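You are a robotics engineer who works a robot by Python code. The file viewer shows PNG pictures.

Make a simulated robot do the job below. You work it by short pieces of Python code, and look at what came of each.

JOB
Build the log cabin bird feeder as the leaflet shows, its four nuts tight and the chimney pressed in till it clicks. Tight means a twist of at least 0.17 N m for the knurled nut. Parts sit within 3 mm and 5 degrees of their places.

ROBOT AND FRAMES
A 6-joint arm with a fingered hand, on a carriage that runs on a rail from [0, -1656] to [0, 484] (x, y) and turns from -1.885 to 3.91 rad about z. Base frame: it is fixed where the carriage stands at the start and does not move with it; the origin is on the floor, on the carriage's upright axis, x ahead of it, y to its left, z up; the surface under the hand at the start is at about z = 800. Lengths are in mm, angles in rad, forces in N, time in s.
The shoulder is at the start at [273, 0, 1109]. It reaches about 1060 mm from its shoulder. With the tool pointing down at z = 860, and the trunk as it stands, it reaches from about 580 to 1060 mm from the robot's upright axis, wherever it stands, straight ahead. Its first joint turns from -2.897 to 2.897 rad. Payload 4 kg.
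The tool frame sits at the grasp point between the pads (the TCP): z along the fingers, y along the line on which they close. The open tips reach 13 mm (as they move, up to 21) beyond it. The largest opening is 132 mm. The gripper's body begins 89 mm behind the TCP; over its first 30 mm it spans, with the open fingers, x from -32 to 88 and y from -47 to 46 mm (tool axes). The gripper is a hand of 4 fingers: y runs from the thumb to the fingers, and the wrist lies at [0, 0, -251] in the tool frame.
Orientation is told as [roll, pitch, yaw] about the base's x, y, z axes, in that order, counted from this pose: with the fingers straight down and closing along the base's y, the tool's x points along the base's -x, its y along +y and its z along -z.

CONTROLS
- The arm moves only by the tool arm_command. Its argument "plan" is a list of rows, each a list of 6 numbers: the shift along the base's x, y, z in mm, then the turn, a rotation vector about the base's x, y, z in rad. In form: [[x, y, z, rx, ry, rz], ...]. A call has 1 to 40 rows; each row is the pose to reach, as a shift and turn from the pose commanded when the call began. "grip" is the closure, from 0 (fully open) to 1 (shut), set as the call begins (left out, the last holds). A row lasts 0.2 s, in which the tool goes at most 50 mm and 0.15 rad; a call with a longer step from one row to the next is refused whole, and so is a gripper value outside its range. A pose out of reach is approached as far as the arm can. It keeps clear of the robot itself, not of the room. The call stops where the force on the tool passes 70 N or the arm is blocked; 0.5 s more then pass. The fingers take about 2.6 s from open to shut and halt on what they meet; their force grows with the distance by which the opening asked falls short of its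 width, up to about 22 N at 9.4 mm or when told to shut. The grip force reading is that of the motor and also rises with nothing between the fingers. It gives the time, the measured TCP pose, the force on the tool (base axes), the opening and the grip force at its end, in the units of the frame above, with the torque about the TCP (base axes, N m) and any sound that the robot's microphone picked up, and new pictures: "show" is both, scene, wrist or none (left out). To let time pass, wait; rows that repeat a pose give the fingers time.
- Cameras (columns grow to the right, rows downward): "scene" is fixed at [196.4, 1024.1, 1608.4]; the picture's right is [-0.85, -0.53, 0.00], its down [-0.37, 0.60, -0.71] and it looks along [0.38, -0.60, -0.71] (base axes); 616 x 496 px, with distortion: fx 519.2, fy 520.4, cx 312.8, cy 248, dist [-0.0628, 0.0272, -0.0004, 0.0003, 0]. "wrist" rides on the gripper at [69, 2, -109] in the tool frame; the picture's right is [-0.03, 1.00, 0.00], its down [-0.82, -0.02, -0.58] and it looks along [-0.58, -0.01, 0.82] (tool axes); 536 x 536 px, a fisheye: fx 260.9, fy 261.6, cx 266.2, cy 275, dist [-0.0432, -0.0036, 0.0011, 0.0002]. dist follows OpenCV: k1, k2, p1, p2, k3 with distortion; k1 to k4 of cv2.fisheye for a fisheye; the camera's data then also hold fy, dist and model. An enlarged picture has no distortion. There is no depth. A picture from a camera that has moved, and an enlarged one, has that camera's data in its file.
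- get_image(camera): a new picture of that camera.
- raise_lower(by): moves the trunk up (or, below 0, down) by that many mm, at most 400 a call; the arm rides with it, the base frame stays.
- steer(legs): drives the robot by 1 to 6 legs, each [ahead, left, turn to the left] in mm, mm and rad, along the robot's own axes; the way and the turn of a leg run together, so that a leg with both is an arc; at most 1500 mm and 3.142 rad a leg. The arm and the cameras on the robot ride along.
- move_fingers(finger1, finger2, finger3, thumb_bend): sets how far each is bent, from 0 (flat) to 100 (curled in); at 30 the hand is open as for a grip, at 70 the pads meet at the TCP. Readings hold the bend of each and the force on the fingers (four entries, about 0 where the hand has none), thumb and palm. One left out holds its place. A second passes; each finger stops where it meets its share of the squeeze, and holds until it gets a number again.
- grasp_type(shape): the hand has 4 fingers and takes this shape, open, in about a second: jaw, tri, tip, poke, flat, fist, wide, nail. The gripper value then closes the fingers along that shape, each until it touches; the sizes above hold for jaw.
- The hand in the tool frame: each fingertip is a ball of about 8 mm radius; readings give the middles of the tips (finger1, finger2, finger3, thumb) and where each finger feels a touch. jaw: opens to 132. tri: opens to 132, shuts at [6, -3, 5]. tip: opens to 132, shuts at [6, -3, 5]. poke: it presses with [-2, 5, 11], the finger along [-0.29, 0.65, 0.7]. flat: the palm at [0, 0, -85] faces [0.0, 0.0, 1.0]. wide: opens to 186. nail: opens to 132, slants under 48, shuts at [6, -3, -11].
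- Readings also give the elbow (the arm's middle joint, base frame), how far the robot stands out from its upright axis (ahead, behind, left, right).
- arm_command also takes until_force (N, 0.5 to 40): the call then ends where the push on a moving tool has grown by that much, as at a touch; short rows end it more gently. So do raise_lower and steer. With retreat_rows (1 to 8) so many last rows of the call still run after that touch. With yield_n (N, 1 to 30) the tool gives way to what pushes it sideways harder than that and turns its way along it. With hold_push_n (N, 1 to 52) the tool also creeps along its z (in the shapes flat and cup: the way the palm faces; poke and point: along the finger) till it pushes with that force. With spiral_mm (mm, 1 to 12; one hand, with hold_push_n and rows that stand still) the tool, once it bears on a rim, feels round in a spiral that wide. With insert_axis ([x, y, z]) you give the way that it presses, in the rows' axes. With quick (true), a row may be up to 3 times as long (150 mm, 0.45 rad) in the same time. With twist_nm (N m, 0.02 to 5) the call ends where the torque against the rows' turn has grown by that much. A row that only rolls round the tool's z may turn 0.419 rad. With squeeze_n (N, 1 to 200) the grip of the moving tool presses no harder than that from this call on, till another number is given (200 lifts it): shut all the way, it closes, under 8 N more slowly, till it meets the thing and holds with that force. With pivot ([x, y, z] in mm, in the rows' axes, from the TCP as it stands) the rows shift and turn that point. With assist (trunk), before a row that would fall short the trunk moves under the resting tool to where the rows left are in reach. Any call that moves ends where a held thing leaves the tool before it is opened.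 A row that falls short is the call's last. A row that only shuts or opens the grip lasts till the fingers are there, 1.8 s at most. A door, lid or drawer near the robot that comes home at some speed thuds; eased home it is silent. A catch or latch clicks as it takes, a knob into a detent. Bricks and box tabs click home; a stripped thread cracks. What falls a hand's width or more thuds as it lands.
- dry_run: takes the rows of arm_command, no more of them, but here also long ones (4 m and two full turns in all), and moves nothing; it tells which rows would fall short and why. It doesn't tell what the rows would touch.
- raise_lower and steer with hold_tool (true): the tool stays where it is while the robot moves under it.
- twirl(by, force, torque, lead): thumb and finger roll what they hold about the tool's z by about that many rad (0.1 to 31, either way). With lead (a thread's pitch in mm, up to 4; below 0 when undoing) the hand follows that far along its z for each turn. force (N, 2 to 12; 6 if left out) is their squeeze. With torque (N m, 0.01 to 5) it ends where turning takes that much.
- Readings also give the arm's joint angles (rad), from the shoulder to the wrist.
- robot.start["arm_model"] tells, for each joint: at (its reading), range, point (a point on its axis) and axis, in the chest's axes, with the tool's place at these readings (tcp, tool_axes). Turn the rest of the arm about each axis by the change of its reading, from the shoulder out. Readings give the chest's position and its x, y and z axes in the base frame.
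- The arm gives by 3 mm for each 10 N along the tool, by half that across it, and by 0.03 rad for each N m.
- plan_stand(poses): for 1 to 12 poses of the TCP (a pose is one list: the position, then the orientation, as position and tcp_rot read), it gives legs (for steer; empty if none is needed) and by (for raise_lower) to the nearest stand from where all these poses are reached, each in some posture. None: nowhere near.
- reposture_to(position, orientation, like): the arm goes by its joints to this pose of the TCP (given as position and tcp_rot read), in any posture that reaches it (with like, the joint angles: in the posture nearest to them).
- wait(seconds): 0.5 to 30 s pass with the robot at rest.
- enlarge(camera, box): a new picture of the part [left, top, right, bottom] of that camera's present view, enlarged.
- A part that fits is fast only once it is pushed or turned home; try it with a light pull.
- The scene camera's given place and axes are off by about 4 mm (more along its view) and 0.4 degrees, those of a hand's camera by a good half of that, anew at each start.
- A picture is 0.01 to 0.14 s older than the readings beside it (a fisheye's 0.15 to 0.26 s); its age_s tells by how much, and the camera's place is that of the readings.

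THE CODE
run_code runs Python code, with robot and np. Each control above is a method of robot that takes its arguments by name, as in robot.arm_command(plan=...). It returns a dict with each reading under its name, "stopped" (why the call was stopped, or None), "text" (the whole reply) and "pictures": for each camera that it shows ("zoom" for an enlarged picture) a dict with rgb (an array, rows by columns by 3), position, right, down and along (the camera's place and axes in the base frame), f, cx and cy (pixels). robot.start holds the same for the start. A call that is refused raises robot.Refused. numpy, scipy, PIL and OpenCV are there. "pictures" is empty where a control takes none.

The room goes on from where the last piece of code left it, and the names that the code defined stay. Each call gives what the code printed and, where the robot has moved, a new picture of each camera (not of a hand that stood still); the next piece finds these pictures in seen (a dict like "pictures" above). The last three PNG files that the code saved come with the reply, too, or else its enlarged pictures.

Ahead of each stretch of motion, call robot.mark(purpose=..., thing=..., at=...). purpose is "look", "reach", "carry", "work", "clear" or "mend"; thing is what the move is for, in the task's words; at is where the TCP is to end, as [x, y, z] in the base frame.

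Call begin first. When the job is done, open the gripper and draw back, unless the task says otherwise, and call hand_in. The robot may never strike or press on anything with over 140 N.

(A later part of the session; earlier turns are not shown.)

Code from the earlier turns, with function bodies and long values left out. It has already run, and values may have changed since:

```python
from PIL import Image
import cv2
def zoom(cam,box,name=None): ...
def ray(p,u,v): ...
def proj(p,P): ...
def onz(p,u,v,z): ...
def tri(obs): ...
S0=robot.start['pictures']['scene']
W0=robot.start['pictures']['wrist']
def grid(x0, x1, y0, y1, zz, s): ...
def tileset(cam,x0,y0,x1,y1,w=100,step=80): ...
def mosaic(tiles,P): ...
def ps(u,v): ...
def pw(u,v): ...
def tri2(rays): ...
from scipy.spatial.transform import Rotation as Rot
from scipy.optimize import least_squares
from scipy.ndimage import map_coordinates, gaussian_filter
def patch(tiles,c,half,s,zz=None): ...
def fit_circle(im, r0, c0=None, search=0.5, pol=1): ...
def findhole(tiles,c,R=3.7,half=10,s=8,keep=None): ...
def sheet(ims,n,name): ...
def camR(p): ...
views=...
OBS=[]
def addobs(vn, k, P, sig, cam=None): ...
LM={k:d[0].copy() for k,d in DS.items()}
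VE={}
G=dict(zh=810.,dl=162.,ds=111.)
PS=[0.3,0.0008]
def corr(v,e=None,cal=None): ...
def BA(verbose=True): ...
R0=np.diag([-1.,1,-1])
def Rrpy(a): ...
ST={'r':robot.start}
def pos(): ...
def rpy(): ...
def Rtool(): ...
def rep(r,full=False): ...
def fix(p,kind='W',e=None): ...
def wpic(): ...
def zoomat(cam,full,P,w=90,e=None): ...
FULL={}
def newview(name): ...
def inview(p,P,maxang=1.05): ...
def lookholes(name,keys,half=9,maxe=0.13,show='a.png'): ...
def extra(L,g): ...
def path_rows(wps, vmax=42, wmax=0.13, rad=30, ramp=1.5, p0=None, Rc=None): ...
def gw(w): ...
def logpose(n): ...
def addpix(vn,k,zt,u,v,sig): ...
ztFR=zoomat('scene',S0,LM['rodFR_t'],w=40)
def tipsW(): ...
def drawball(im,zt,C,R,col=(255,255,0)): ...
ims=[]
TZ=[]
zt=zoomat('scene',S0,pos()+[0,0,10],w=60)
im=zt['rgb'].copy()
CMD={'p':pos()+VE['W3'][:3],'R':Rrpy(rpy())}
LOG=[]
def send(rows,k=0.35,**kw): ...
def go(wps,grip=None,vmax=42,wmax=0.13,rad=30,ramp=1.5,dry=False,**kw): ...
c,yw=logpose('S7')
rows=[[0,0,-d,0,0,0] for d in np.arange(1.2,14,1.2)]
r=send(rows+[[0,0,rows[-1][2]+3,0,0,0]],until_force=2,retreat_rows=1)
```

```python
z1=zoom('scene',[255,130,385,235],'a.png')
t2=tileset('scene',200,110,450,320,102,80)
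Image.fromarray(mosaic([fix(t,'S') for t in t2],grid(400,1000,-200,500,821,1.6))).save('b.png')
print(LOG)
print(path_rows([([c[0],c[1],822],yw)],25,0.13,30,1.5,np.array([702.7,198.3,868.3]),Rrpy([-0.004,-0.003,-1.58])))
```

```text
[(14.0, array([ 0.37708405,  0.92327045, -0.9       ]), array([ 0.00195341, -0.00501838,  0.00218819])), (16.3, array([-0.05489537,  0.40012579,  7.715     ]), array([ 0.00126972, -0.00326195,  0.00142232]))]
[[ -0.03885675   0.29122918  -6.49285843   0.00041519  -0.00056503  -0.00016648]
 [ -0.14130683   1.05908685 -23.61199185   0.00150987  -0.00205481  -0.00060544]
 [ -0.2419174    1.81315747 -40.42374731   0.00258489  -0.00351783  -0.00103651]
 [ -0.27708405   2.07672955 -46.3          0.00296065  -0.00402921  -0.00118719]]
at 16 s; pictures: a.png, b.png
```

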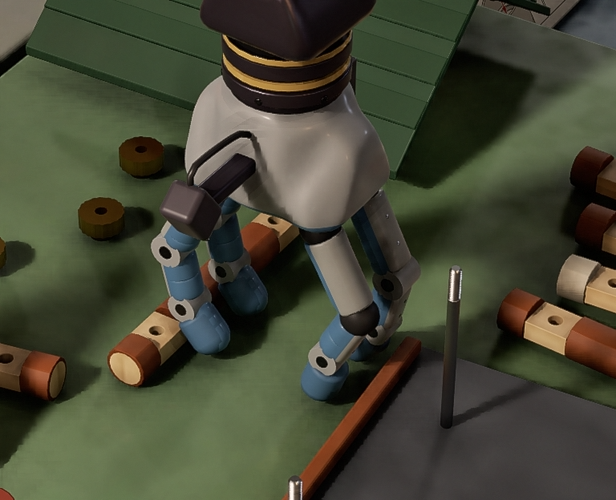

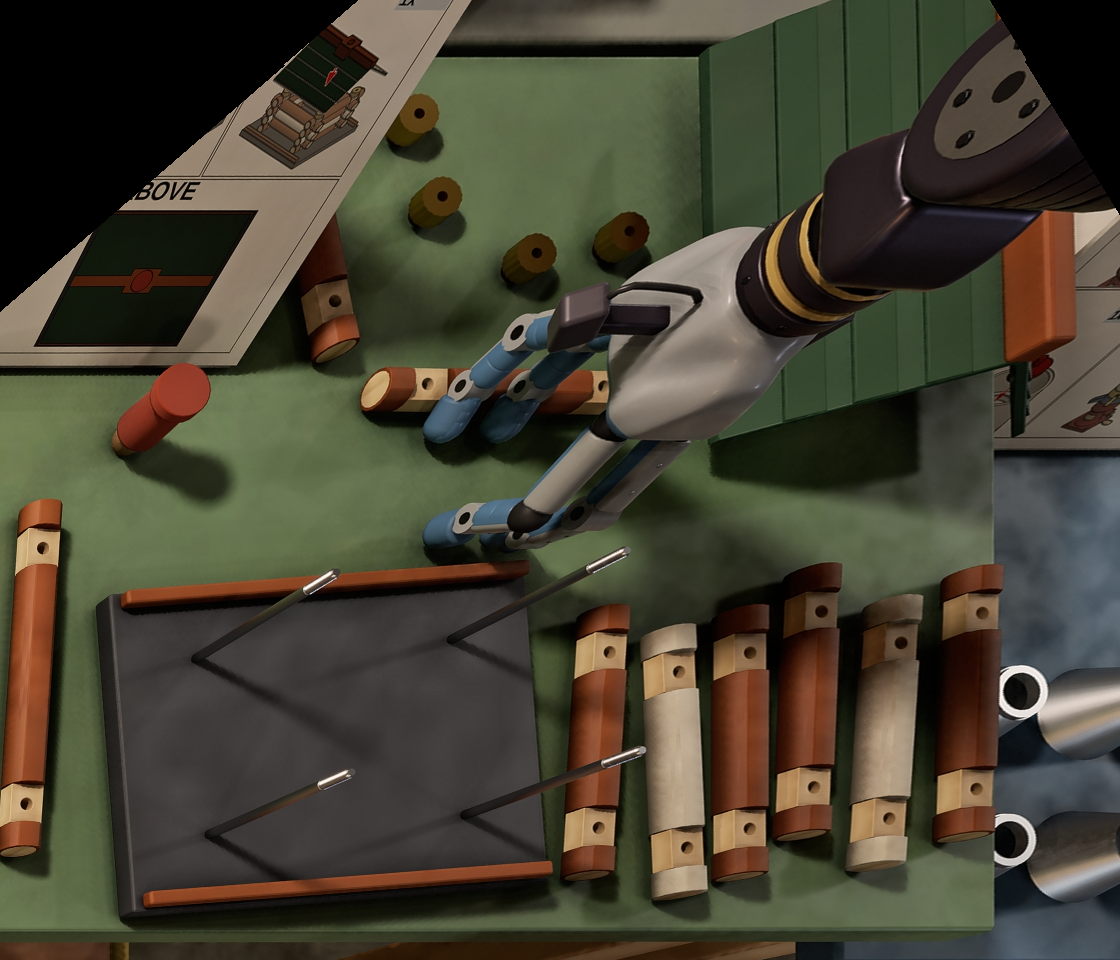

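```python
def fit_ring(im,r0,s,search=2.5):
    # colour-edge ring template of fixed radius: robust to a lit hole wall
    f=gaussian_filter(im.astype(float),(0.22*s,0.22*s,0));f=np.log(f+12)
    gy,gx=np.gradient(f,axis=(0,1));h,w=f.shape[:2]
    an=np.linspace(0,2*np.pi,64,endpoint=False);ca,sa=np.cos(an),np.sin(an)
    gx=gx.mean(-1)*s;gy=gy.mean(-1)*s
    def score(u,v,r):
        U=u[...,None]+r*ca;V=v[...,None]+r*sa
        g=map_coordinates(gx,[V,U],order=1)*ca+map_coordinates(gy,[V,U],order=1)*sa
        return np.sqrt(np.clip(g,0,None)+0.004).mean(-1)
    u,v=np.meshgrid(w/2+np.arange(-search,search+.01,0.25)*s,h/2+np.arange(-search,search+.01,0.25)*s)
    sc=score(u,v,r0*s);i=np.unravel_index(sc.argmax(),sc.shape);u0,v0=u[i],v[i];best=(-1,)
    for r in np.arange(r0-0.3,r0+0.31,0.1):
        u,v=np.meshgrid(u0+np.arange(-.4,.41,0.04)*s,v0+np.arange(-.4,.41,0.04)*s)
        sc=score(u,v,r*s);i=np.unravel_index(sc.argmax(),sc.shape)
        if sc[i]>best[0]: best=(sc[i],u[i],v[i],r)
    return best
def findring(tiles,c,R=3.8,search=4,s=10,keep=None,label=''):
    half=search+R+2.2
    im=patch(tiles,c,half,s);sc,u,v,r=fit_ring(im,R,s,search)
    P=np.array([c[0]+half-v/s,c[1]+half-u/s,c[2]])
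    if keep is not None:
        im=im.copy()
        for a in np.linspace(0,6.283,24): cv2.circle(im,(int(round(u+r*s*np.cos(a))),int(round(v+r*s*np.sin(a)))),1,(0,255,255),-1)
        cv2.putText(im,'%s %.2f'%(label,sc),(2,14),0,0.5,(255,255,255),1);keep.append(im)
    return P,r,sc
def rename(a,b):
    OBS[:]=[(o[0],b,o[2],o[3]) if o[1]==a else o for o in OBS];LM[b]=LM.pop(a)
rename('S7l','S0l');rename('S7r','S0r')
HK=[k for k in LM if k[0] in 'LS' and k[1]!='0']
p=newview('W4');ims=[]
for k,g in [('S7l',[760.5,232.5,G['zh']]),('S7r',[760,123,G['zh']])]:
    g=np.array(g);zt=zoomat('wrist',p,g);P,r_,sc=findring([zt],g,search=5,keep=ims,label=k);LM[k]=P;addobs('W4',k,P,0.001,cam=zt);print(k,P)
zt=zoomat('scene',S0,LM['S7l']);P,r_,sc=findring([zt],LM['S7l'],keep=ims);addobs('S','S7l',P,0.00025,cam=zt);print(P)
zt=zoomat('wrist',p,LM['S8n']);P,r_,sc=findring([zt],LM['S8n'],keep=ims);addobs('W4','S8n',P,0.001,cam=zt);print(P,LM['S8n'])
sheet(ims,4,'a.png');BA();print(logpose('S7'))
```

```text
S7l [762.58       231.92       821.39409716]
S7r [760.58       119.58       821.39409716]
[759.99       233.21       821.39409716]
[815.5027234  291.13848027 821.36616693] [811.9127234  291.25848027 821.36616693]
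S [ 4.28 -6.03  2.71] [ 0.0033 -0.0033  0.0014] W [0.66 3.11 3.83] [ 0.0071 -0.      0.0013] sdW [0.62 1.81 2.47] [0.0011 0.0019 0.0025]
{'zh': np.float64(822.11), 'dl': np.float64(159.87), 'ds': np.float64(109.98)} [3.02 0.21 0.15] rms 0.22
bad []
(array([759.12777658, 177.58898486, 822.11816147]), np.float64(-1.5890403204624362))
at 16 s; pictures: a.png
```

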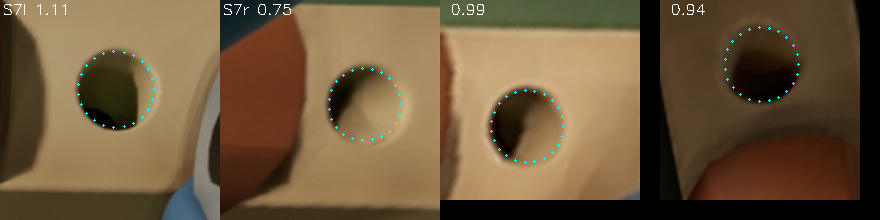

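```python
print({k:np.round(v,4).tolist() for k,v in VE.items()})
robot.mark(purpose='mend',thing='short brown log',at=[759,178,820])
c,yw=logpose('S7');p=CMD['p']
go([([p[0],p[1],862],None),([c[0],c[1],862],yw),([c[0],c[1],820],yw)],vmax=22,rad=18)
def hold_holes(name,d,zt0=None,search=4,show='a.png',guess=None):
    # the two holes of a log lying/held under the hand; returns points in world (by reading) and tool frame
    p=FULL[name];ims=[];out=[];Rt=Rtool()
    for i,sx in enumerate((1,-1)):
        g=pos()+Rt@(np.array([sx*d/2,0,zt0]) if guess is None else guess[i])
        zt=zoomat('wrist',p,g,w=80);P,r_,sc=findring([zt],g,search=search,keep=ims,label=str(sx));out.append((P,zt,sc))
    if show: sheet(ims,2,show)
    return out
newview('W5');o=hold_holes('W5',110,pos()[2]-G['zh'])
for (P,zt,sc),k in zip(o,['S7l','S7r']): addobs('W5',k,P,0.001,cam=zt);print(np.round(Rtool().T@(P-pos()),2))
BA();print({k:np.round(v,4).tolist() for k,v in VE.items()})
```

```text
{'W0': [0.176, 0.2213, -0.3757, -0.0, -0.0001, -0.0014], 'W1': [0.3336, 0.1381, 0.7804, 0.0011, -0.0015, -0.0015], 'W2': [-0.8606, -0.0471, -0.2076, 0.0017, 0.001, 0.0006], 'W3': [1.0633, -0.4583, 0.9329, 0.0, 0.0004, 0.0021], 'W4': [-0.6484, 0.2514, -1.3131, 0.0005, 0.0008, 0.0002]}
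t 18.2 p [760.5, 176.3, 819.5] rot [0.005, 0.004, -1.585] F [0.5, 0.2, -0.9] M [0.02, 0.0, 0.0] w 45.0 gf 0.1   []
   meas-cmd [ 1.4 -1.3 -0.5] [ 0.0039 -0.0051  0.004 ]
[56.17 -2.06 -2.61]
[-52.53  -2.37  -2.61]
S [ 3.83 -5.57  2.22] [ 0.0033 -0.0029  0.0018] W [0.89 2.95 3.77] [ 0.007  -0.0003  0.0018] sdW [0.59 1.78 2.44] [0.0011 0.0018 0.0024]
{'zh': np.float64(821.65), 'dl': np.float64(159.96), 'ds': np.float64(110.0)} [2.97 0.2  0.15] rms 0.23
bad []
{'W0': [0.1909, 0.2452, -0.518, -0.0, -0.0, -0.0014], 'W1': [0.3371, 0.169, 0.6343, 0.0011, -0.0014, -0.0015], 'W2': [-1.0424, -0.1172, -0.4319, 0.0018, 0.0012, 0.0006], 'W3': [0.6971, -0.5382, 0.6069, 0.0001, 0.0006, 0.0021], 'W4': [-0.9748, 0.1746, -1.7473, 0.0006, 0.0009, 0.0002], 'W5': [0.4818, 0.1442, 0.8831, -0.0005, -0.0003, -0.0001]}
at 18 s; pictures: scene, wrist, a.png
```

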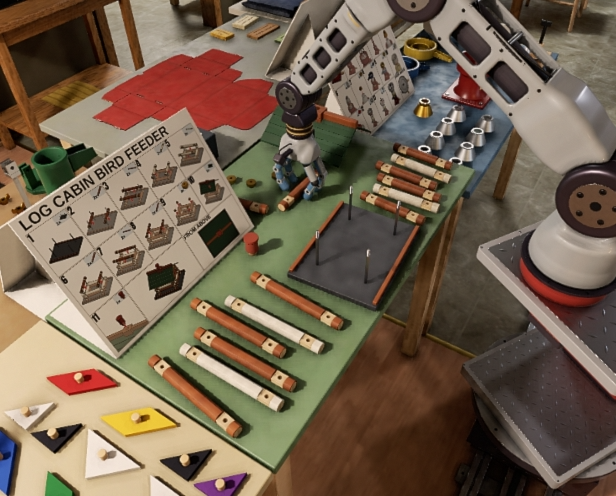

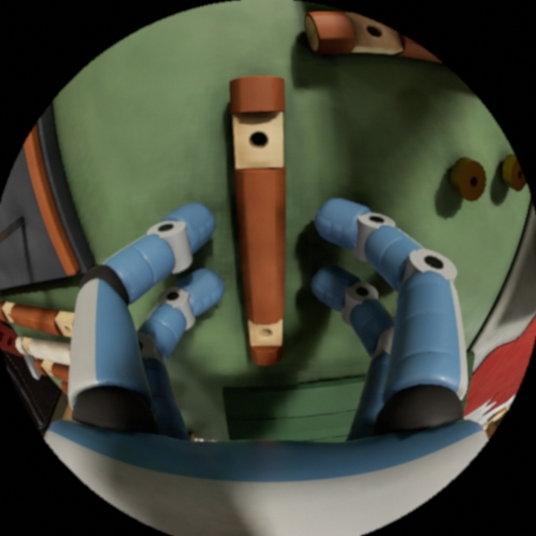

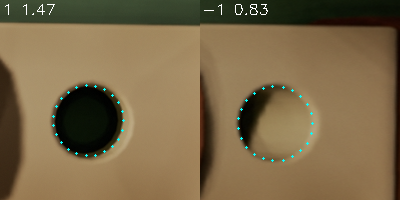

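```python
robot.mark(purpose='reach',thing='short brown log',at=[759,178,820])
r=send([[-1,0.5,0,0,0,0]]*3,grip=1.0,squeeze_n=15);print(r['text'])
newview('G1');o=hold_holes('G1',110,pos()[2]-G['zh'])
for (P,zt,sc) in o: print(np.round(Rtool().T@(P-pos()),2))
z1=zoomat('scene',S0,pos()+[0,0,15],w=70);Image.fromarray(z1['rgb']).save('b.png')
```

```text
t 19.3 p [757.4, 176.8, 821.3] rot [0.005, 0.004, -1.585] F [0.4, 0.9, 1.3] M [0.02, 0.0, 0.0] w 16.4 gf 5.0   []
   meas-cmd [-1.2 -0.8  1.5] [ 0.0025 -0.0033  0.0026]
time: 19.3
position: [757.4, 176.8, 821.3]
tcp_rot: [0.005, 0.004, -1.585]
wrist_force: [0.4, 0.9, 1.3]
mean force: [-0.21, -0.03, 0.43]
moment: [0.02, 0.0, 0.0]
grip_width: 16.4
grip_force: 5.0
shape: jaw
bend: [64.0, 64.0, 64.0, 65.0]
finger forces: [1.2, 1.5, 1.3, 0.0, 1.7, 0.0]
fingertips: [[17.9, 18.7, 5.6], [-17.5, 17.8, 5.7], [-18.2, -17.3, 6.0], [18.1, -18.3, 6.2]]
touch: [[18.0, 10.7, 7.4], [-18.6, 10.9, 7.5], [-17.2, -11.0, 7.3], [17.2, -10.9, 6.9]]
joint angles: [1.107, 0.888, 0.0, 1.599, 0.005, 0.648, -0.079]
elbow: [499.8, 200.7, 1346.0]
joints allow a turn about the tool's z of: [2.967, -2.793]
trunk travel left (down, up): [-425.0, 203.0]
robot x, y, heading: [-5.2, 2.5, 1.015]
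stands out: [676.0, 1672.0, 487.0, 1104.0]
chest position: [143.6, 231.5, 1109.3]
chest axes: [[0.5269, 0.85, 0.0], [-0.85, 0.5269, 0.0], [0.0, 0.0, 1.0]]
[55.38  2.66 -0.33]
[-55.93   2.39  -0.34]
at 19 s; pictures: scene, wrist, a.png, b.png
```

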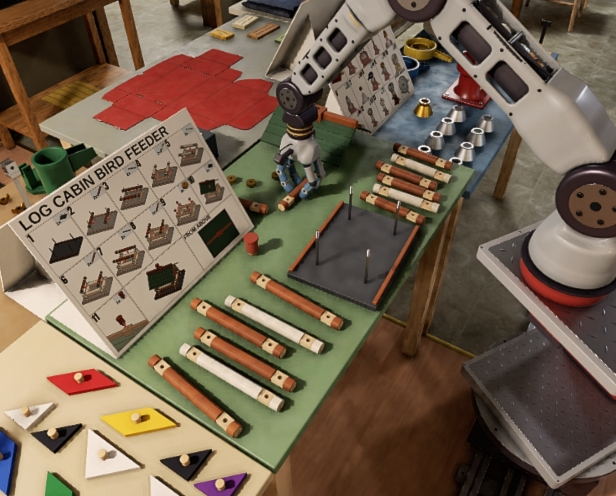

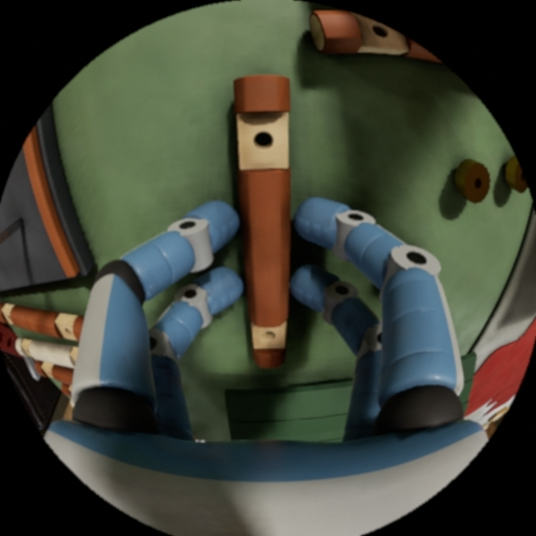

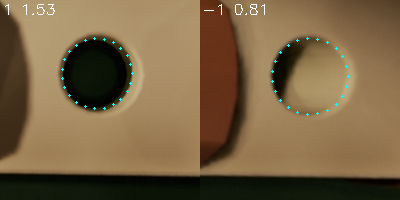

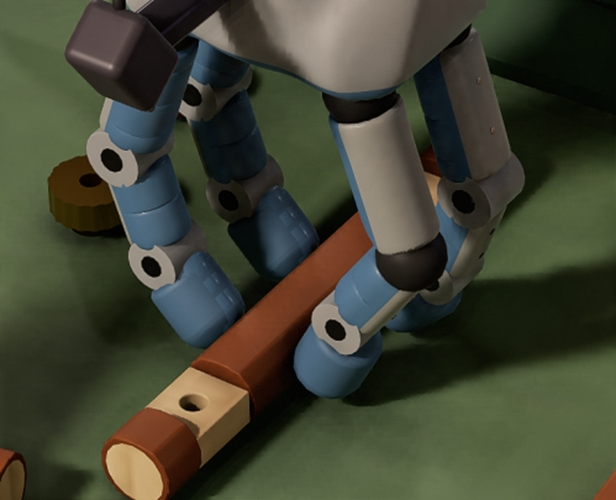

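```python
r=robot.get_image(camera='wrist');print({k:v for k,v in r.items() if k!='pictures'})
def camtool(p,r):
    Rt=Rrpy(r['tcp_rot'])@R0;return Rt.T@(np.array(p['position'])-r['position']),Rt.T@camR(p)
print(camtool(W0,robot.start));print(camtool(FULL['G1'],ST['r']));print(FULL['G1']['position'],r['pictures']['wrist']['position'],seen['wrist']['position'])
zt=zoomat('scene',S0,np.array([760,262,814]),w=20)
zt2=zoomat('scene',S0,(LM['L5n']+[-28,0,-6]),w=20)
# end faces, rectified
def vgrid(c,ax,half,s):
    a,b=np.meshgrid(np.arange(-half,half,1/s),np.arange(half,-half,-1/s));return np.array(c)+a[...,None]*np.array(ax)+b[...,None]*np.array([0,0,1.])
c7=(LM['S7l']-LM['S7r']);c7/=np.linalg.norm(c7)
i1=mosaic([zt],vgrid(LM['S7l']+c7*30+[0,0,-6],[1,0,0],20,12));i2=mosaic([zt2],vgrid(LM['L5n']+[-30,0,-6],[0,-1,0],20,12))
for i in (i1,i2):
    for t in range(0,480,60): cv2.line(i,(0,t),(12,t),(255,255,255));cv2.line(i,(t,0),(t,12),(255,255,255))
sheet([i1,i2],2,'a.png')
```

```text
{'stopped': None, 'text': 'taken', 'taken': ''}
(array([  68.39083152,    1.02113042, -110.36952232]), array([[-0.02263667, -0.81579334, -0.57790035],
       [ 0.99974203, -0.0195455 , -0.01156903],
       [-0.00185741, -0.57801316,  0.81602533]]))
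(array([  69.28021939,    3.06855206, -109.20977607]), array([[-0.0263713 , -0.81562292, -0.57798253],
       [ 0.99965171, -0.02209986, -0.01442424],
       [-0.00100859, -0.57816161,  0.81592165]]))
[760.9 245.6 930.8] [760.9 245.6 930.8] [760.9 245.6 930.8]
at 19 s; pictures: a.png
```

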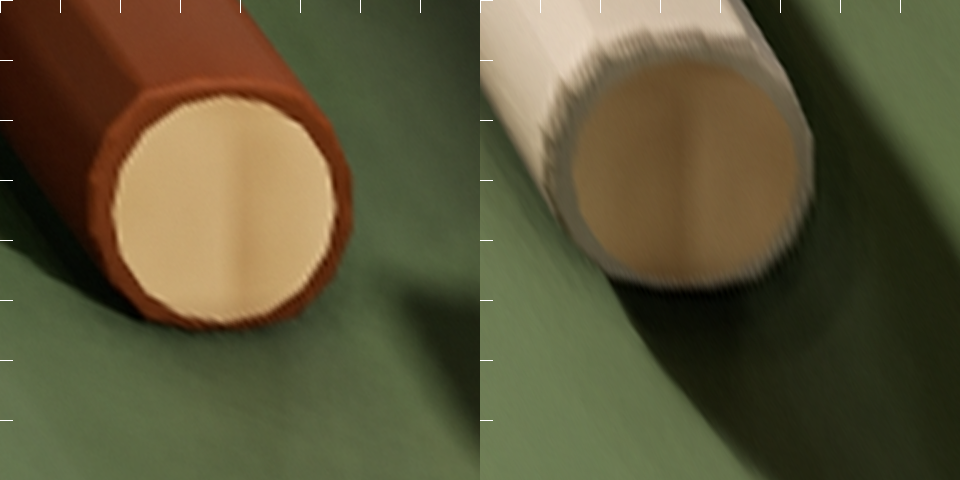

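```python
def extra(L,g):
    e=[(g['dl']-160)/0.2,(g['ds']-110)/0.15,(g['zh']-819.5)/0.6]
    FL,FR,NL,NR=[L['rod'+k+'_t'] for k in ('FL','FR','NL','NR')]
    if RODC:
        e+=list((FL-FR-NL+NR)/0.1)+[(np.linalg.norm(FL-NL)-g['ds'])/0.1,(np.linalg.norm(FL-FR)-g['dl'])/0.1,(np.linalg.norm(FL-NR)-np.linalg.norm(FR-NL))/0.1,(FL[2]-FR[2])/0.1,(FL[2]-NL[2])/0.1]
    return e
RODC=True;PS[:]=[0.8,0.0015]
OBS[:]=[o for o in OBS if not(o[0] in('W0',) and o[1].startswith('rod'))]
BA()
for k in sorted(LM):
    if k.startswith('rod'): print(k,np.round(LM[k],2))
def wall(w):
    a,b={'R':('NR','FR'),'L':('NL','FL'),'F':('FL','FR'),'N':('NL','NR')}[w]
    A,B=LM['rod'+a+'_t'],LM['rod'+b+'_t'];return (A+B)/2,np.arctan2(B[1]-A[1],B[0]-A[0]),'rod'+a+'_t','rod'+b+'_t'
c,yw,_,_=wall('R');print(c,yw)
robot.mark(purpose='carry',thing='short brown log',at=[c[0],c[1],836])
p=CMD['p']
go([([p[0],p[1],880],None),([720,200,962],-1.2),([c[0]+4,c[1]+27,948],yw)],rad=45,vmax=36)
print(ST['r']['finger forces'],ST['r']['fingertips'])
```

```text
S [ 3.86 -3.63  3.54] [ 0.0037 -0.0029  0.0018] W [0.93 1.79 5.33] [ 0.007  -0.0002  0.0016] sdW [0.66 0.8  0.78] [0.0011 0.0018 0.0025]
{'zh': np.float64(819.59), 'dl': np.float64(159.96), 'ds': np.float64(110.03)} [0.59 0.16 0.12] rms 0.25
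bad []
rodFL_b [588.21 378.33 820.89]
rodFL_t [588.22 378.34 915.6 ]
rodFR_b [599.93 218.83 820.69]
rodFR_t [599.95 218.83 915.58]
rodNL_b [478.46 370.23 821.13]
rodNL_t [478.48 370.24 915.61]
rodNR_b [490.21 210.78 821.03]
rodNR_t [490.21 210.78 915.58]
[545.07926434 214.80573213 915.58287224] 0.07328662659208571
t 20.4 p [759.0, 178.7, 856.1] rot [0.009, 0.0, -1.584] F [0.5, -0.3, 0.5] M [0.0, 0.0, 0.03] w 0.0 gf 2.2 STOP stopped in row 4: the held thing left the tool; the commanded pose is now the measured one []
   meas-cmd [209.9 -63.1 -91.9] [ 0.0074 -0.0069 -1.6573]
[0.0, 0.0, 0.0, 0.0, 0.0, 0.0] [[18.0, 7.9, 4.9], [-18.1, 7.6, 4.2], [-18.4, -7.5, 4.7], [18.1, -8.8, 6.5]]
at 20 s; pictures: scene, wrist
```

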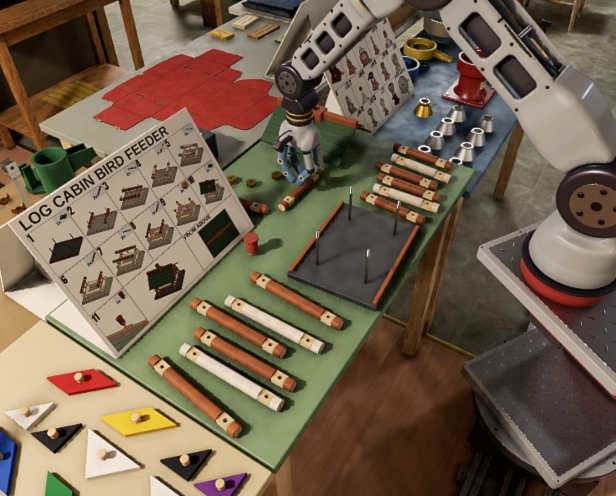

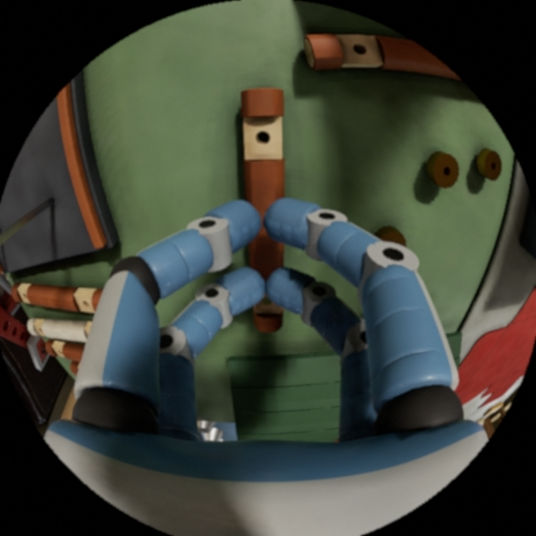

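```python
CT=[]
def newview(name):
    p=wpic();views[name]=dict(o=np.array(p['position']),R=camR(p),kind='W',tcp=pos(),Rt=Rtool(),q=ST['r']['joint angles'],cmd=CMD['p'].copy());FULL[name]=p
    CT.append(camtool(p,ST['r']));return p
p=newview('W6');ims=[]
zt=zoomat('wrist',p,LM['S7l']);P,r_,sc=findring([zt],LM['S7l'],keep=ims);print(P,LM['S7l'])
robot.mark(purpose='mend',thing='short brown log',at=[759,178,816])
c,yw=logpose('S7');print(c,yw,CMD['p'])
p0=CMD['p'].copy()
rows=path_rows([([c[0]-0.5,c[1],823],yw)],12,0.13,30,1.5,CMD['p'],CMD['R'])
rows=np.vstack([rows[:1]*0,rows[:1]*0.3,rows,[rows[-1]+[0,0,-d,0,0,0] for d in (2,4,5.5,7)]])
r=send(rows,grip=gw(40),until_force=2.5);print(r['fingertips'],r['finger forces'])
```

```text
[761.28358909 233.20931639 819.59811272] [760.02358909 232.65931639 819.59811272]
[759.04313743 177.65200402 819.590681  ] -1.5886184637096064 [759.  178.7 856.1]
t 24.8 p [757.7, 176.9, 814.8] rot [0.006, -0.001, -1.595] F [0.1, 0.3, -0.2] M [0.02, 0.01, 0.0] w 40.2 gf 0.0 STOP stopped in row 11: the force on the tool changed by as much as was asked; the commanded pose now lies on the row's line, as far along as the tool got []
   meas-cmd [-0.8 -0.8 -1.2] [-0.0011 -0.006  -0.0064]
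[[18.0, 27.3, 5.4], [-17.9, 26.5, 4.7], [-19.4, -28.0, 5.1], [18.0, -27.6, 4.7]] [0.0, 0.0, 0.4, 0.0, 0.1, 0.0]
at 25 s; pictures: scene, wrist, 277_zoom.png
```

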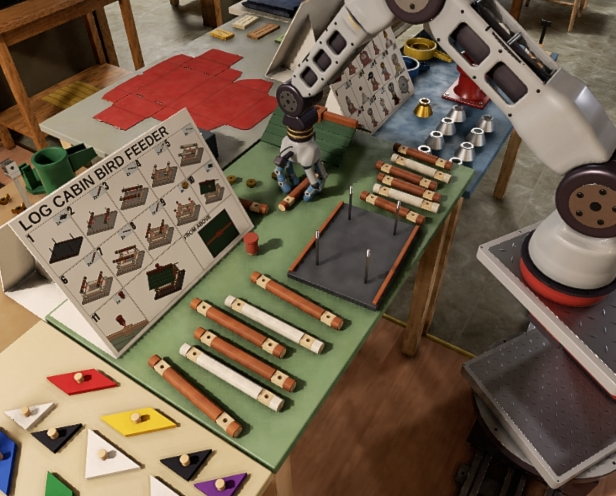

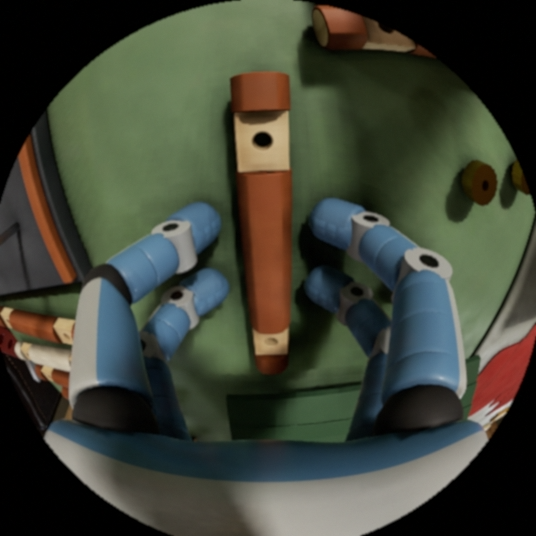

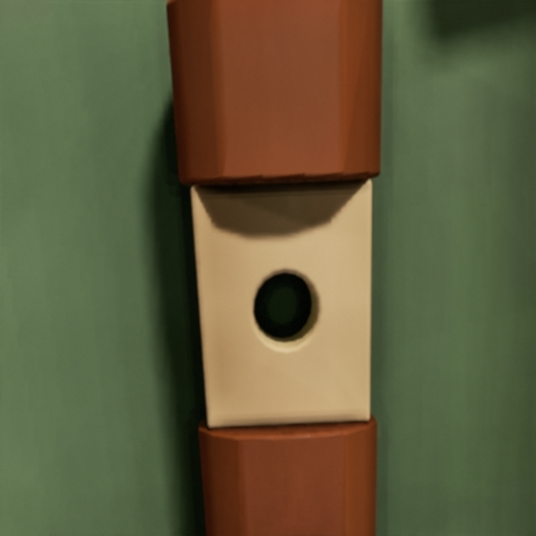

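```python
CTp=np.array([69.,2,-109]);CTR=Rot.from_matrix([c_[1] for c_ in CT]+[camtool(W0,robot.start)[1],camtool(FULL['G1'],dict(position=[757.4,176.8,821.3],tcp_rot=[0.005,0.004,-1.585]))[1]]).mean().as_matrix()
def toolcam(zt):
    # a picture's camera expressed in the tool frame (mount corrected)
    o,R=corr(dict(o=CTp,R=CTR,kind='W'));q=dict(zt);q.update(position=o,right=R[:,0],down=R[:,1],along=R[:,2]);return q
def held(d,z0=-3,show='a.png',search=4,x0=0,full=None):
    # holes of the log under/in the hand, in the tool frame; depth from the known spacing
    full=toolcam(full or wpic());D=[];ims=[];zs=[]
    Fl=np.diag([1.,-1,-1])
    def flip(q):
        q=dict(q)
        for k in('position','right','down','along'): q[k]=Fl@q[k]
        return q
    for sx in(1,-1):
        g=np.array([x0+sx*d/2,0,z0]);u,v=proj(full,g);w=80
        zs.append(toolcam(zoom('wrist',[int(u-w/2),int(v-w/2),int(u-w/2)+w,int(v-w/2)+w])))
    gs=[np.array([x0+sx*d/2,0,z0]) for sx in (1,-1)];o=full['position']
    for it in range(2):
        ims=[];P=[];sc=[]
        for zt,g in zip(zs,gs):
            Q,r_,s_=findring([flip(zt)],Fl@g,search=search if it==0 else 2,keep=ims);P.append(Fl@Q);sc.append(s_)
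        s=d/np.linalg.norm(P[0]-P[1]);gs=[o+(Q-o)*s for Q in P]
    if show: sheet(ims,2,show)
    m=(gs[0]+gs[1])/2;a=np.arctan2(gs[0][1]-gs[1][1],gs[0][0]-gs[1][0])
    print('held mid',np.round(m,2),'ang',round(a,4),'scores',np.round(sc,2))
    return gs
held(110,show=None)
r=send([[0,0,0.5,0,0,0]]*6,grip=1.0,squeeze_n=200);print(r['text'])
H=held(110)
```

```text
held mid [ 0.64  2.02 -4.54] ang -0.0125 scores [1.5  0.79]
t 26.9 p [757.4, 177.5, 814.1] rot [0.006, -0.001, -1.595] F [-0.3, -0.4, 0.0] M [0.0, -0.01, 0.01] w 18.0 gf 22.0   []
   meas-cmd [-0.3  0.6 -1.2] [-0.0007 -0.0039 -0.0041]
time: 26.9
position: [757.4, 177.5, 814.1]
tcp_rot: [0.006, -0.001, -1.595]
wrist_force: [-0.3, -0.4, 0.0]
mean force: [-0.14, 0.27, -0.02]
moment: [0.0, -0.01, 0.01]
grip_width: 18.0
grip_force: 22.0
shape: jaw
bend: [64.0, 65.0, 66.0, 65.0]
finger forces: [19.8, 19.7, 18.7, 0.0, 20.6, 0.1]
fingertips: [[18.0, 17.8, 5.2], [-18.2, 17.3, 4.5], [-18.5, -15.3, 4.9], [17.9, -14.2, 5.2]]
touch: [[19.1, 12.5, 5.4], [-18.5, 11.1, 3.7], [-19.5, -10.6, 3.6], [17.5, -10.4, 5.2]]
joint angles: [1.105, 0.897, 0.0, 1.599, 0.002, 0.641, -0.068]
elbow: [497.6, 199.6, 1341.2]
joints allow a turn about the tool's z of: [2.967, -2.793]
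trunk travel left (down, up): [-425.0, 203.0]
robot x, y, heading: [-5.2, 2.5, 1.015]
stands out: [676.0, 1672.0, 487.0, 1104.0]
chest position: [143.9, 231.1, 1108.9]
chest axes: [[0.5269, 0.85, 0.0], [-0.85, 0.5269, 0.0], [0.0, 0.0, 1.0]]
held mid [ 0.84  2.52 -4.79] ang 0.0247 scores [1.49 0.8 ]
at 27 s; pictures: scene, wrist, a.png
```

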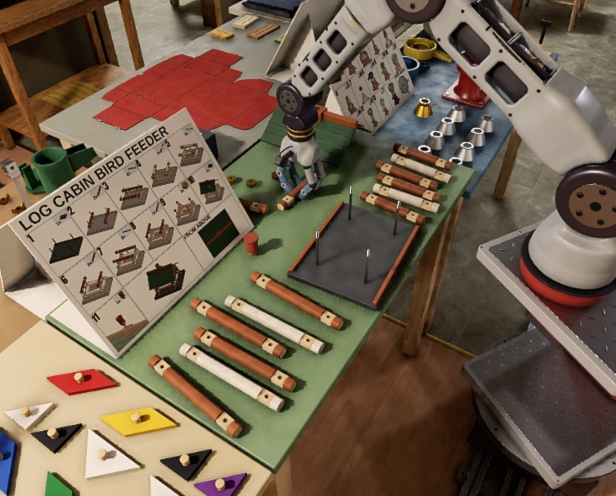

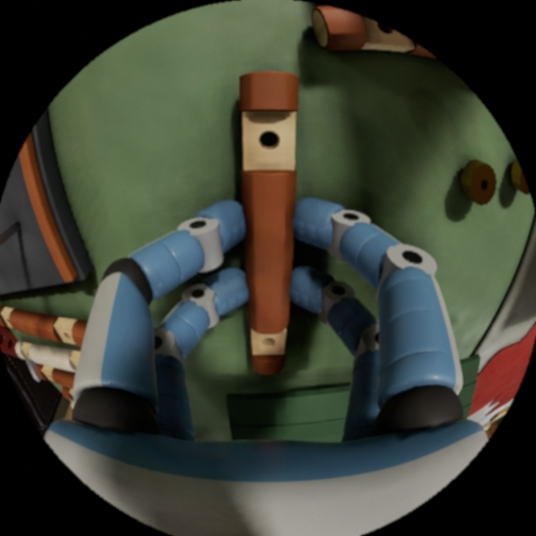

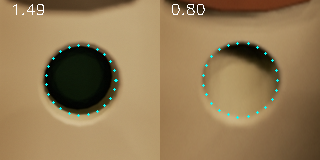

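```python
c,yw,_,_=wall('R')
robot.mark(purpose='carry',thing='short brown log',at=[c[0],c[1],836])
p=CMD['p']
go([([p[0],p[1],880],None),([720,200,962],-1.2),([c[0]+2,c[1]+27,945],yw+0.025)],rad=45,vmax=36)
print(ST['r']['finger forces'],ST['r']['fingertips'])
H=held(110,z0=-4.7)
newview('W7');lookholes('W7',HK,half=7,show='b.png')
ims=[];RZ={}
for k in ['rodNR_t','rodFR_t','rodNL_t','rodFL_t']:
    zt=zoomat('wrist',FULL['W7'],LM[k],w=60);RZ[k]=zt;im=zt['rgb'].copy();u,v=proj(zt,LM[k]);cv2.circle(im,(int(u),int(v)),2,(255,0,0),-1);ims.append(im)
sheet(ims,2,'c.png')
```

```text
t 30.8 p [548.3, 242.0, 944.5] rot [-0.005, 0.0, 0.099] F [-0.1, 0.5, 0.2] M [0.02, 0.0, 0.03] w 18.2 gf 22.1   []
   meas-cmd [ 1.2  0.2 -0.5] [-0.005  -0.0005  0.0007]
[20.4, 19.5, 18.3, 0.0, 21.6, 0.0] [[18.0, 17.8, 5.2], [-18.2, 17.3, 4.5], [-18.5, -15.3, 4.9], [19.0, -14.6, 4.4]]
held mid [ 0.75  2.57 -5.03] ang 0.0215 scores [0.92 1.22]
{'L4f': [0.6, 1.1], 'L5f': [0.6, 1.4], 'L5n': [0.4, 1.7], 'L6n': [0.3, 1.7], 'S1f': [0.3, 1.1], 'S1n': [0.0, 0.9], 'S2f': [0.2, 0.9], 'S2n': [-0.2, 0.6], 'S3f': [0.2, 0.7], 'S3n': [-0.2, 0.5], 'S4f': [0.2, 0.7], 'S4n': [-0.1, 0.4], 'S8f': [0.3, 1.1]}
at 31 s; pictures: scene, wrist, a.png, b.png, c.png
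```

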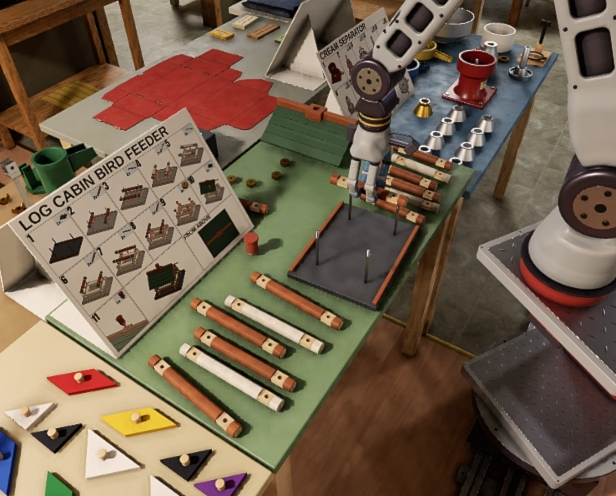

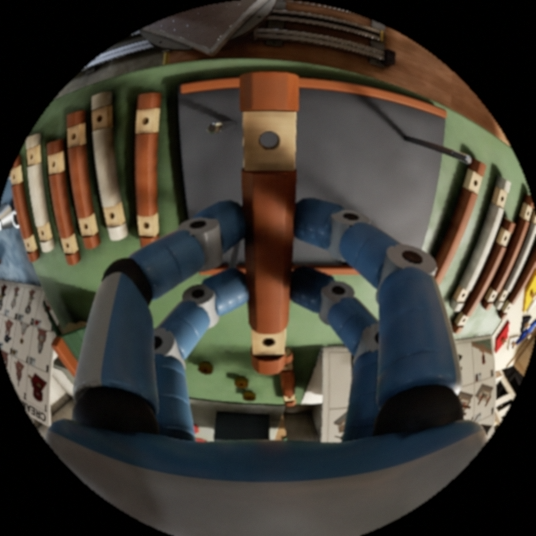

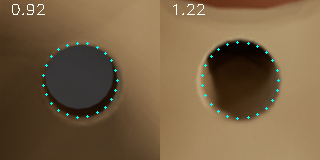

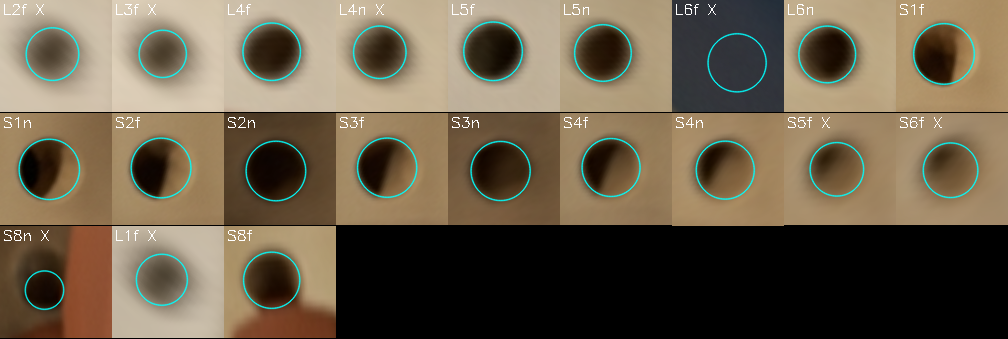

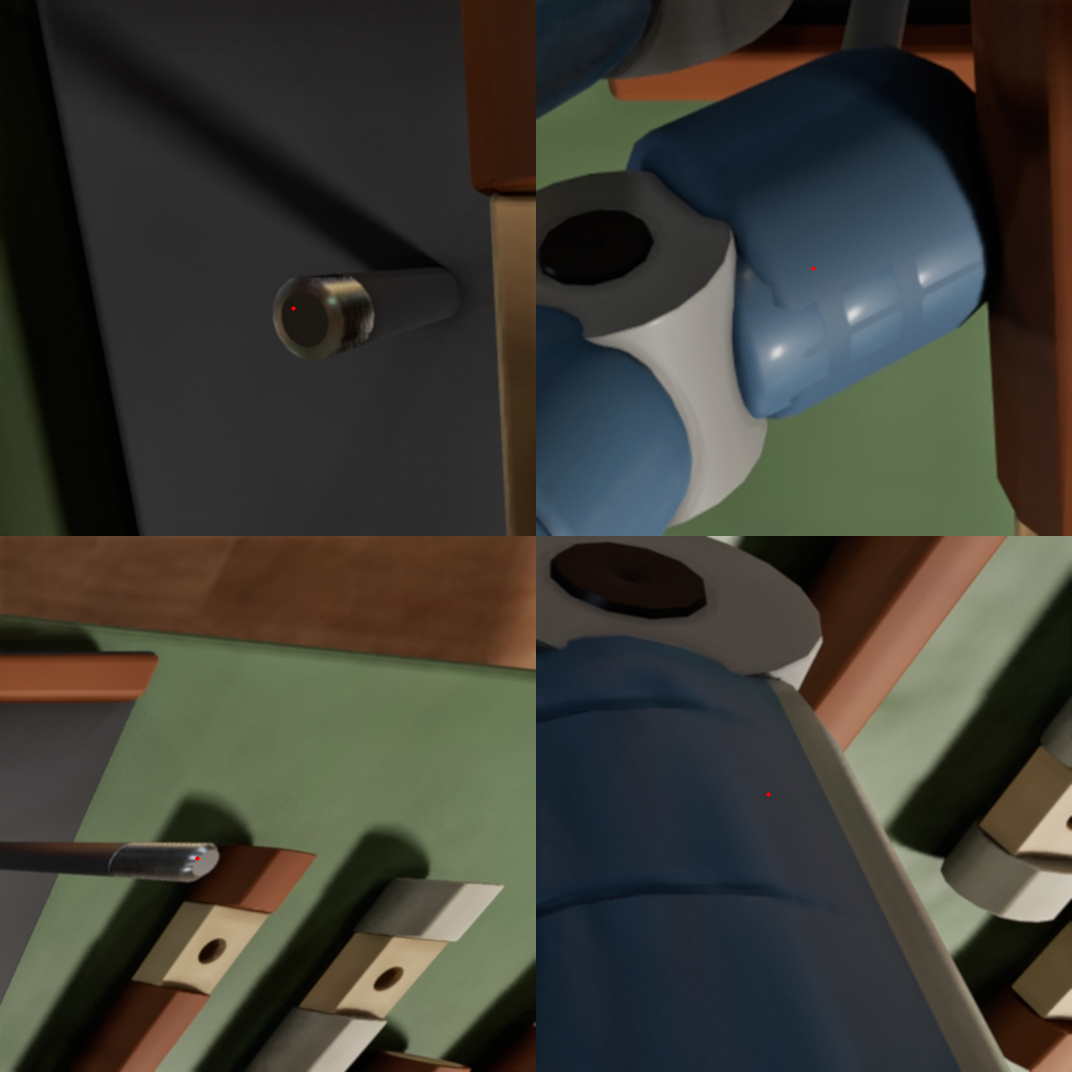

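```python
addpix('W7','rodNR_t',RZ['rodNR_t'],305,319,0.0005);addpix('W7','rodNL_t',RZ['rodNL_t'],205,325,0.0007)
BA();print(np.round(VE['W7'],4))
for k in sorted(LM):
    if k.startswith('rod') and k[-1]=='t': print(k,np.round(LM[k],2))
def truetool(name):
    o,R=corr(views[name],VE.get(name));ot,Rt=corr(dict(o=CTp,R=CTR,kind='W'))
    Rw=R@Rt.T;return o-Rw@ot,Rw
def offsets(name,H,w):
    p,Rw=truetool(name);A,B=[p+Rw@h for h in H];c,yw,ka,kb=wall(w)
    da=np.arctan2(B[1]-A[1],B[0]-A[0]);dyaw=(yw-da+np.pi)%(2*np.pi)-np.pi
    tilt=Rot.from_matrix(Rw@R0.T).as_euler('xyz')
    print('true tcp',np.round(p,2),'rpy',np.round(tilt,4),'| rod-hole near',np.round(LM[ka]-A,2),'far',np.round(LM[kb]-B,2),'dyaw',round(dyaw,4))
    Rn=Rrpy([0,0,tilt[2]+dyaw])@R0
    pn=LM[ka]-Rn@H[0]
    return pn-p,Rot.from_matrix(Rn@Rw.T).as_rotvec()
H=held(110,z0=-4.7,show=None)
dp,dr=offsets('W7',H,'R');print(dp,dr)
p,Rw=truetool('W7');ims=[]
for h in H:
    g=p+Rw@h;zt=zoomat('scene',S0,g);P,r_,sc=findring([zt],g,keep=ims);print('scene check',np.round(P-g,2),sc)
```

```text
S [ 3.91 -4.07  3.5 ] [ 0.0031 -0.0029  0.0012] W [0.67 1.27 5.26] [0.0067 0.0002 0.0014] sdW [0.57 0.66 0.71] [0.0009 0.0016 0.0022]
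{'zh': np.float64(819.6), 'dl': np.float64(159.93), 'ds': np.float64(110.02)} [0.59 0.15 0.11] rms 0.31
bad []
[-0.2037 -0.6872 -0.4695  0.0002 -0.001   0.0006]
rodFL_t [587.97 378.64 915.56]
rodFR_t [600.02 219.19 915.54]
rodNL_t [478.27 370.31 915.57]
rodNR_t [490.38 210.9  915.53]
held mid [ 1.15  2.38 -4.8 ] ang 0.0212 scores [0.92 1.23]
true tcp [549.02 241.89 946.21] rpy [-0.004  -0.0011  0.0971] | rod-hole near [ -2.42 -29.09 -35.41] far [ -2.46 -29.15 -35.53] dyaw -0.0005
[ -2.42811552 -29.09811006 -35.48464162] [ 0.00385094  0.00149253 -0.00052588]
scene check [-0.54  2.04  0.  ] 1.2296276701148523
scene check [-0.54  1.16  0.  ] 1.1364468358635338
at 31 s; pictures: 321_zoom.png, 322_zoom.png, 323_zoom.png
```

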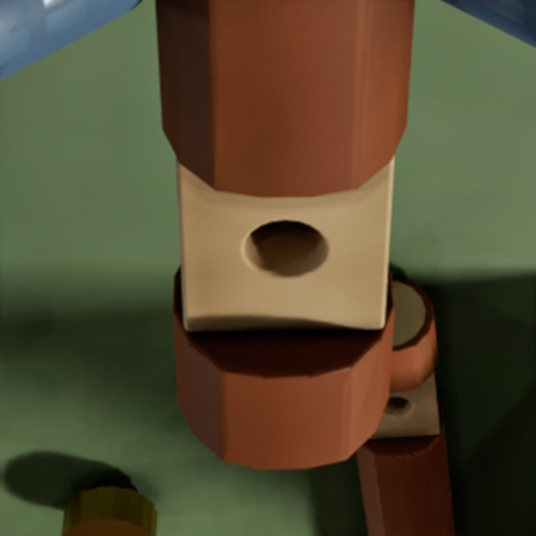

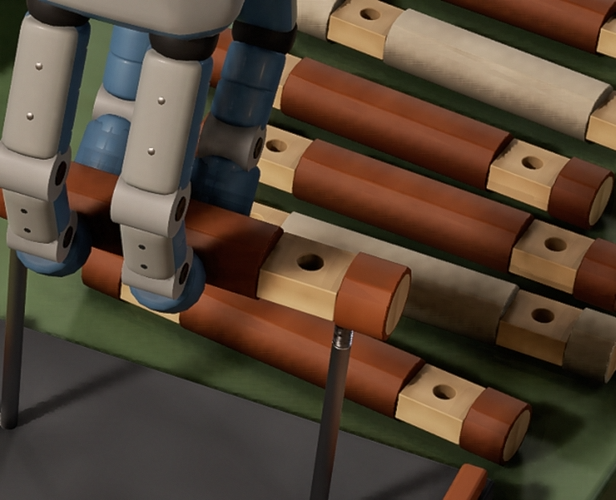

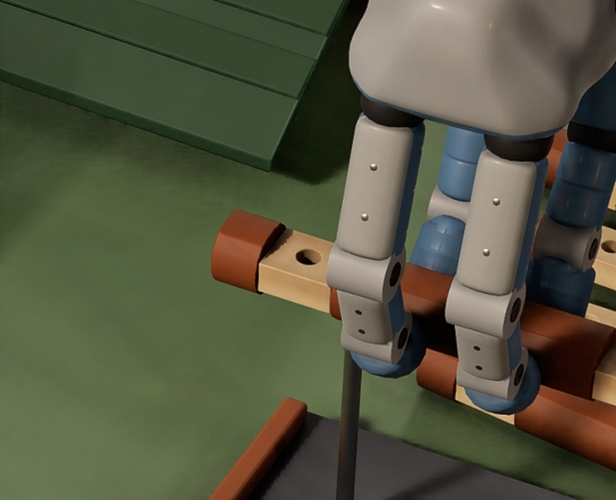

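```python
def rel(dp,dr=(0,0,0),vmax=15,**kw):
    return go([(CMD['p']+np.array(dp,float),Rot.from_rotvec(dr).as_matrix()@CMD['R'])],vmax=vmax,**kw)
def pnp(name,verbose=True):
    ob=[o for o in OBS if o[0]==name];v=views[name]
    X=np.array([LM[o[1]] for o in ob]);D=np.array([o[2] for o in ob]);sg=np.array([o[3] for o in ob])
    def f(e):
        o,R=corr(v,e);q=(X-o)@R;q/=np.linalg.norm(q,axis=1)[:,None]
        return np.r_[((q-D)/sg[:,None]).ravel(),e[:3]/PS[0],e[3:]/PS[1]]
    s=least_squares(f,np.zeros(6),loss='soft_l1',f_scale=1.5);VE[name]=s.x
    if verbose: print('pnp',len(ob),np.round(s.x,4),'sd',np.round(np.sqrt(np.diag(np.linalg.inv(s.jac.T@s.jac)))[:3],2),'rms',s.fun[:-6].std().round(2))
def through(name,H,w,fn='b.png'):
    p,Rw=truetool(name);A=p+Rw@H[0];ka=wall(w)[2]
    zt=zoomat('wrist',FULL[name],A,w=50,e=VE.get(name));im=(255*(zt['rgb']/255.)**0.6).astype(np.uint8)
    an=np.linspace(0,6.283,36);ring=np.stack([np.cos(an),np.sin(an),0*an],1)
    for u,v in proj(zt,LM[ka]+1.9*ring): cv2.circle(im,(int(u),int(v)),1,(255,0,0),-1)
    for u,v in proj(zt,np.r_[A[:2],LM[ka][2]]+1.9*ring): cv2.circle(im,(int(u),int(v)),1,(0,255,0),-1)
    Image.fromarray(im).save(fn);return zt
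rel([dp[0],dp[1],-12],dr)
newview('W8');lookholes('W8',HK,half=7,show='c.png');pnp('W8')
H=held(110,z0=-4.7,show=None)
dp,dr=offsets('W8',H,'R');print(dp,dr);zt=through('W8',H,'R')
```

```text
t 31.9 p [544.2, 212.8, 932.6] rot [-0.003, 0.001, 0.097] F [-0.5, -0.3, -0.4] M [0.01, -0.01, 0.01] w 18.2 gf 22.0   []
   meas-cmd [-0.9  0.  -0.2] [-0.0052 -0.0006 -0.001 ]
{'L4f': [-2.3, -6.7], 'L4n': [-0.9, -6.4], 'S2f': [-0.8, -2.8], 'S2n': [-0.6, -2.8], 'S3f': [-0.7, -2.8], 'S3n': [-0.7, -2.9], 'S4f': [-0.7, -2.8], 'S4n': [-0.7, -2.9], 'S5f': [-0.8, -3.1], 'S5n': [-0.6, -3.1], 'S6f': [-0.7, -3.4], 'S8n': [-2.1, -3.4]}
pnp 12 [ 0.3114  2.1945  0.6487  0.0032 -0.0009  0.0007] sd [0.19 0.21 0.15] rms 0.25
held mid [ 1.1   2.48 -4.73] ang 0.0231 scores [1.01 1.22]
true tcp [545.97 214.21 934.67] rpy [-0.0013  0.0012  0.0969] | rod-hole near [  0.59  -1.62 -23.92] far [  0.53  -1.45 -23.79] dyaw 0.0016
[  0.58983604  -1.52284549 -23.86003258] [ 0.0014481  -0.00102084  0.00161268]
at 32 s; pictures: scene, wrist, c.png, b.png
```

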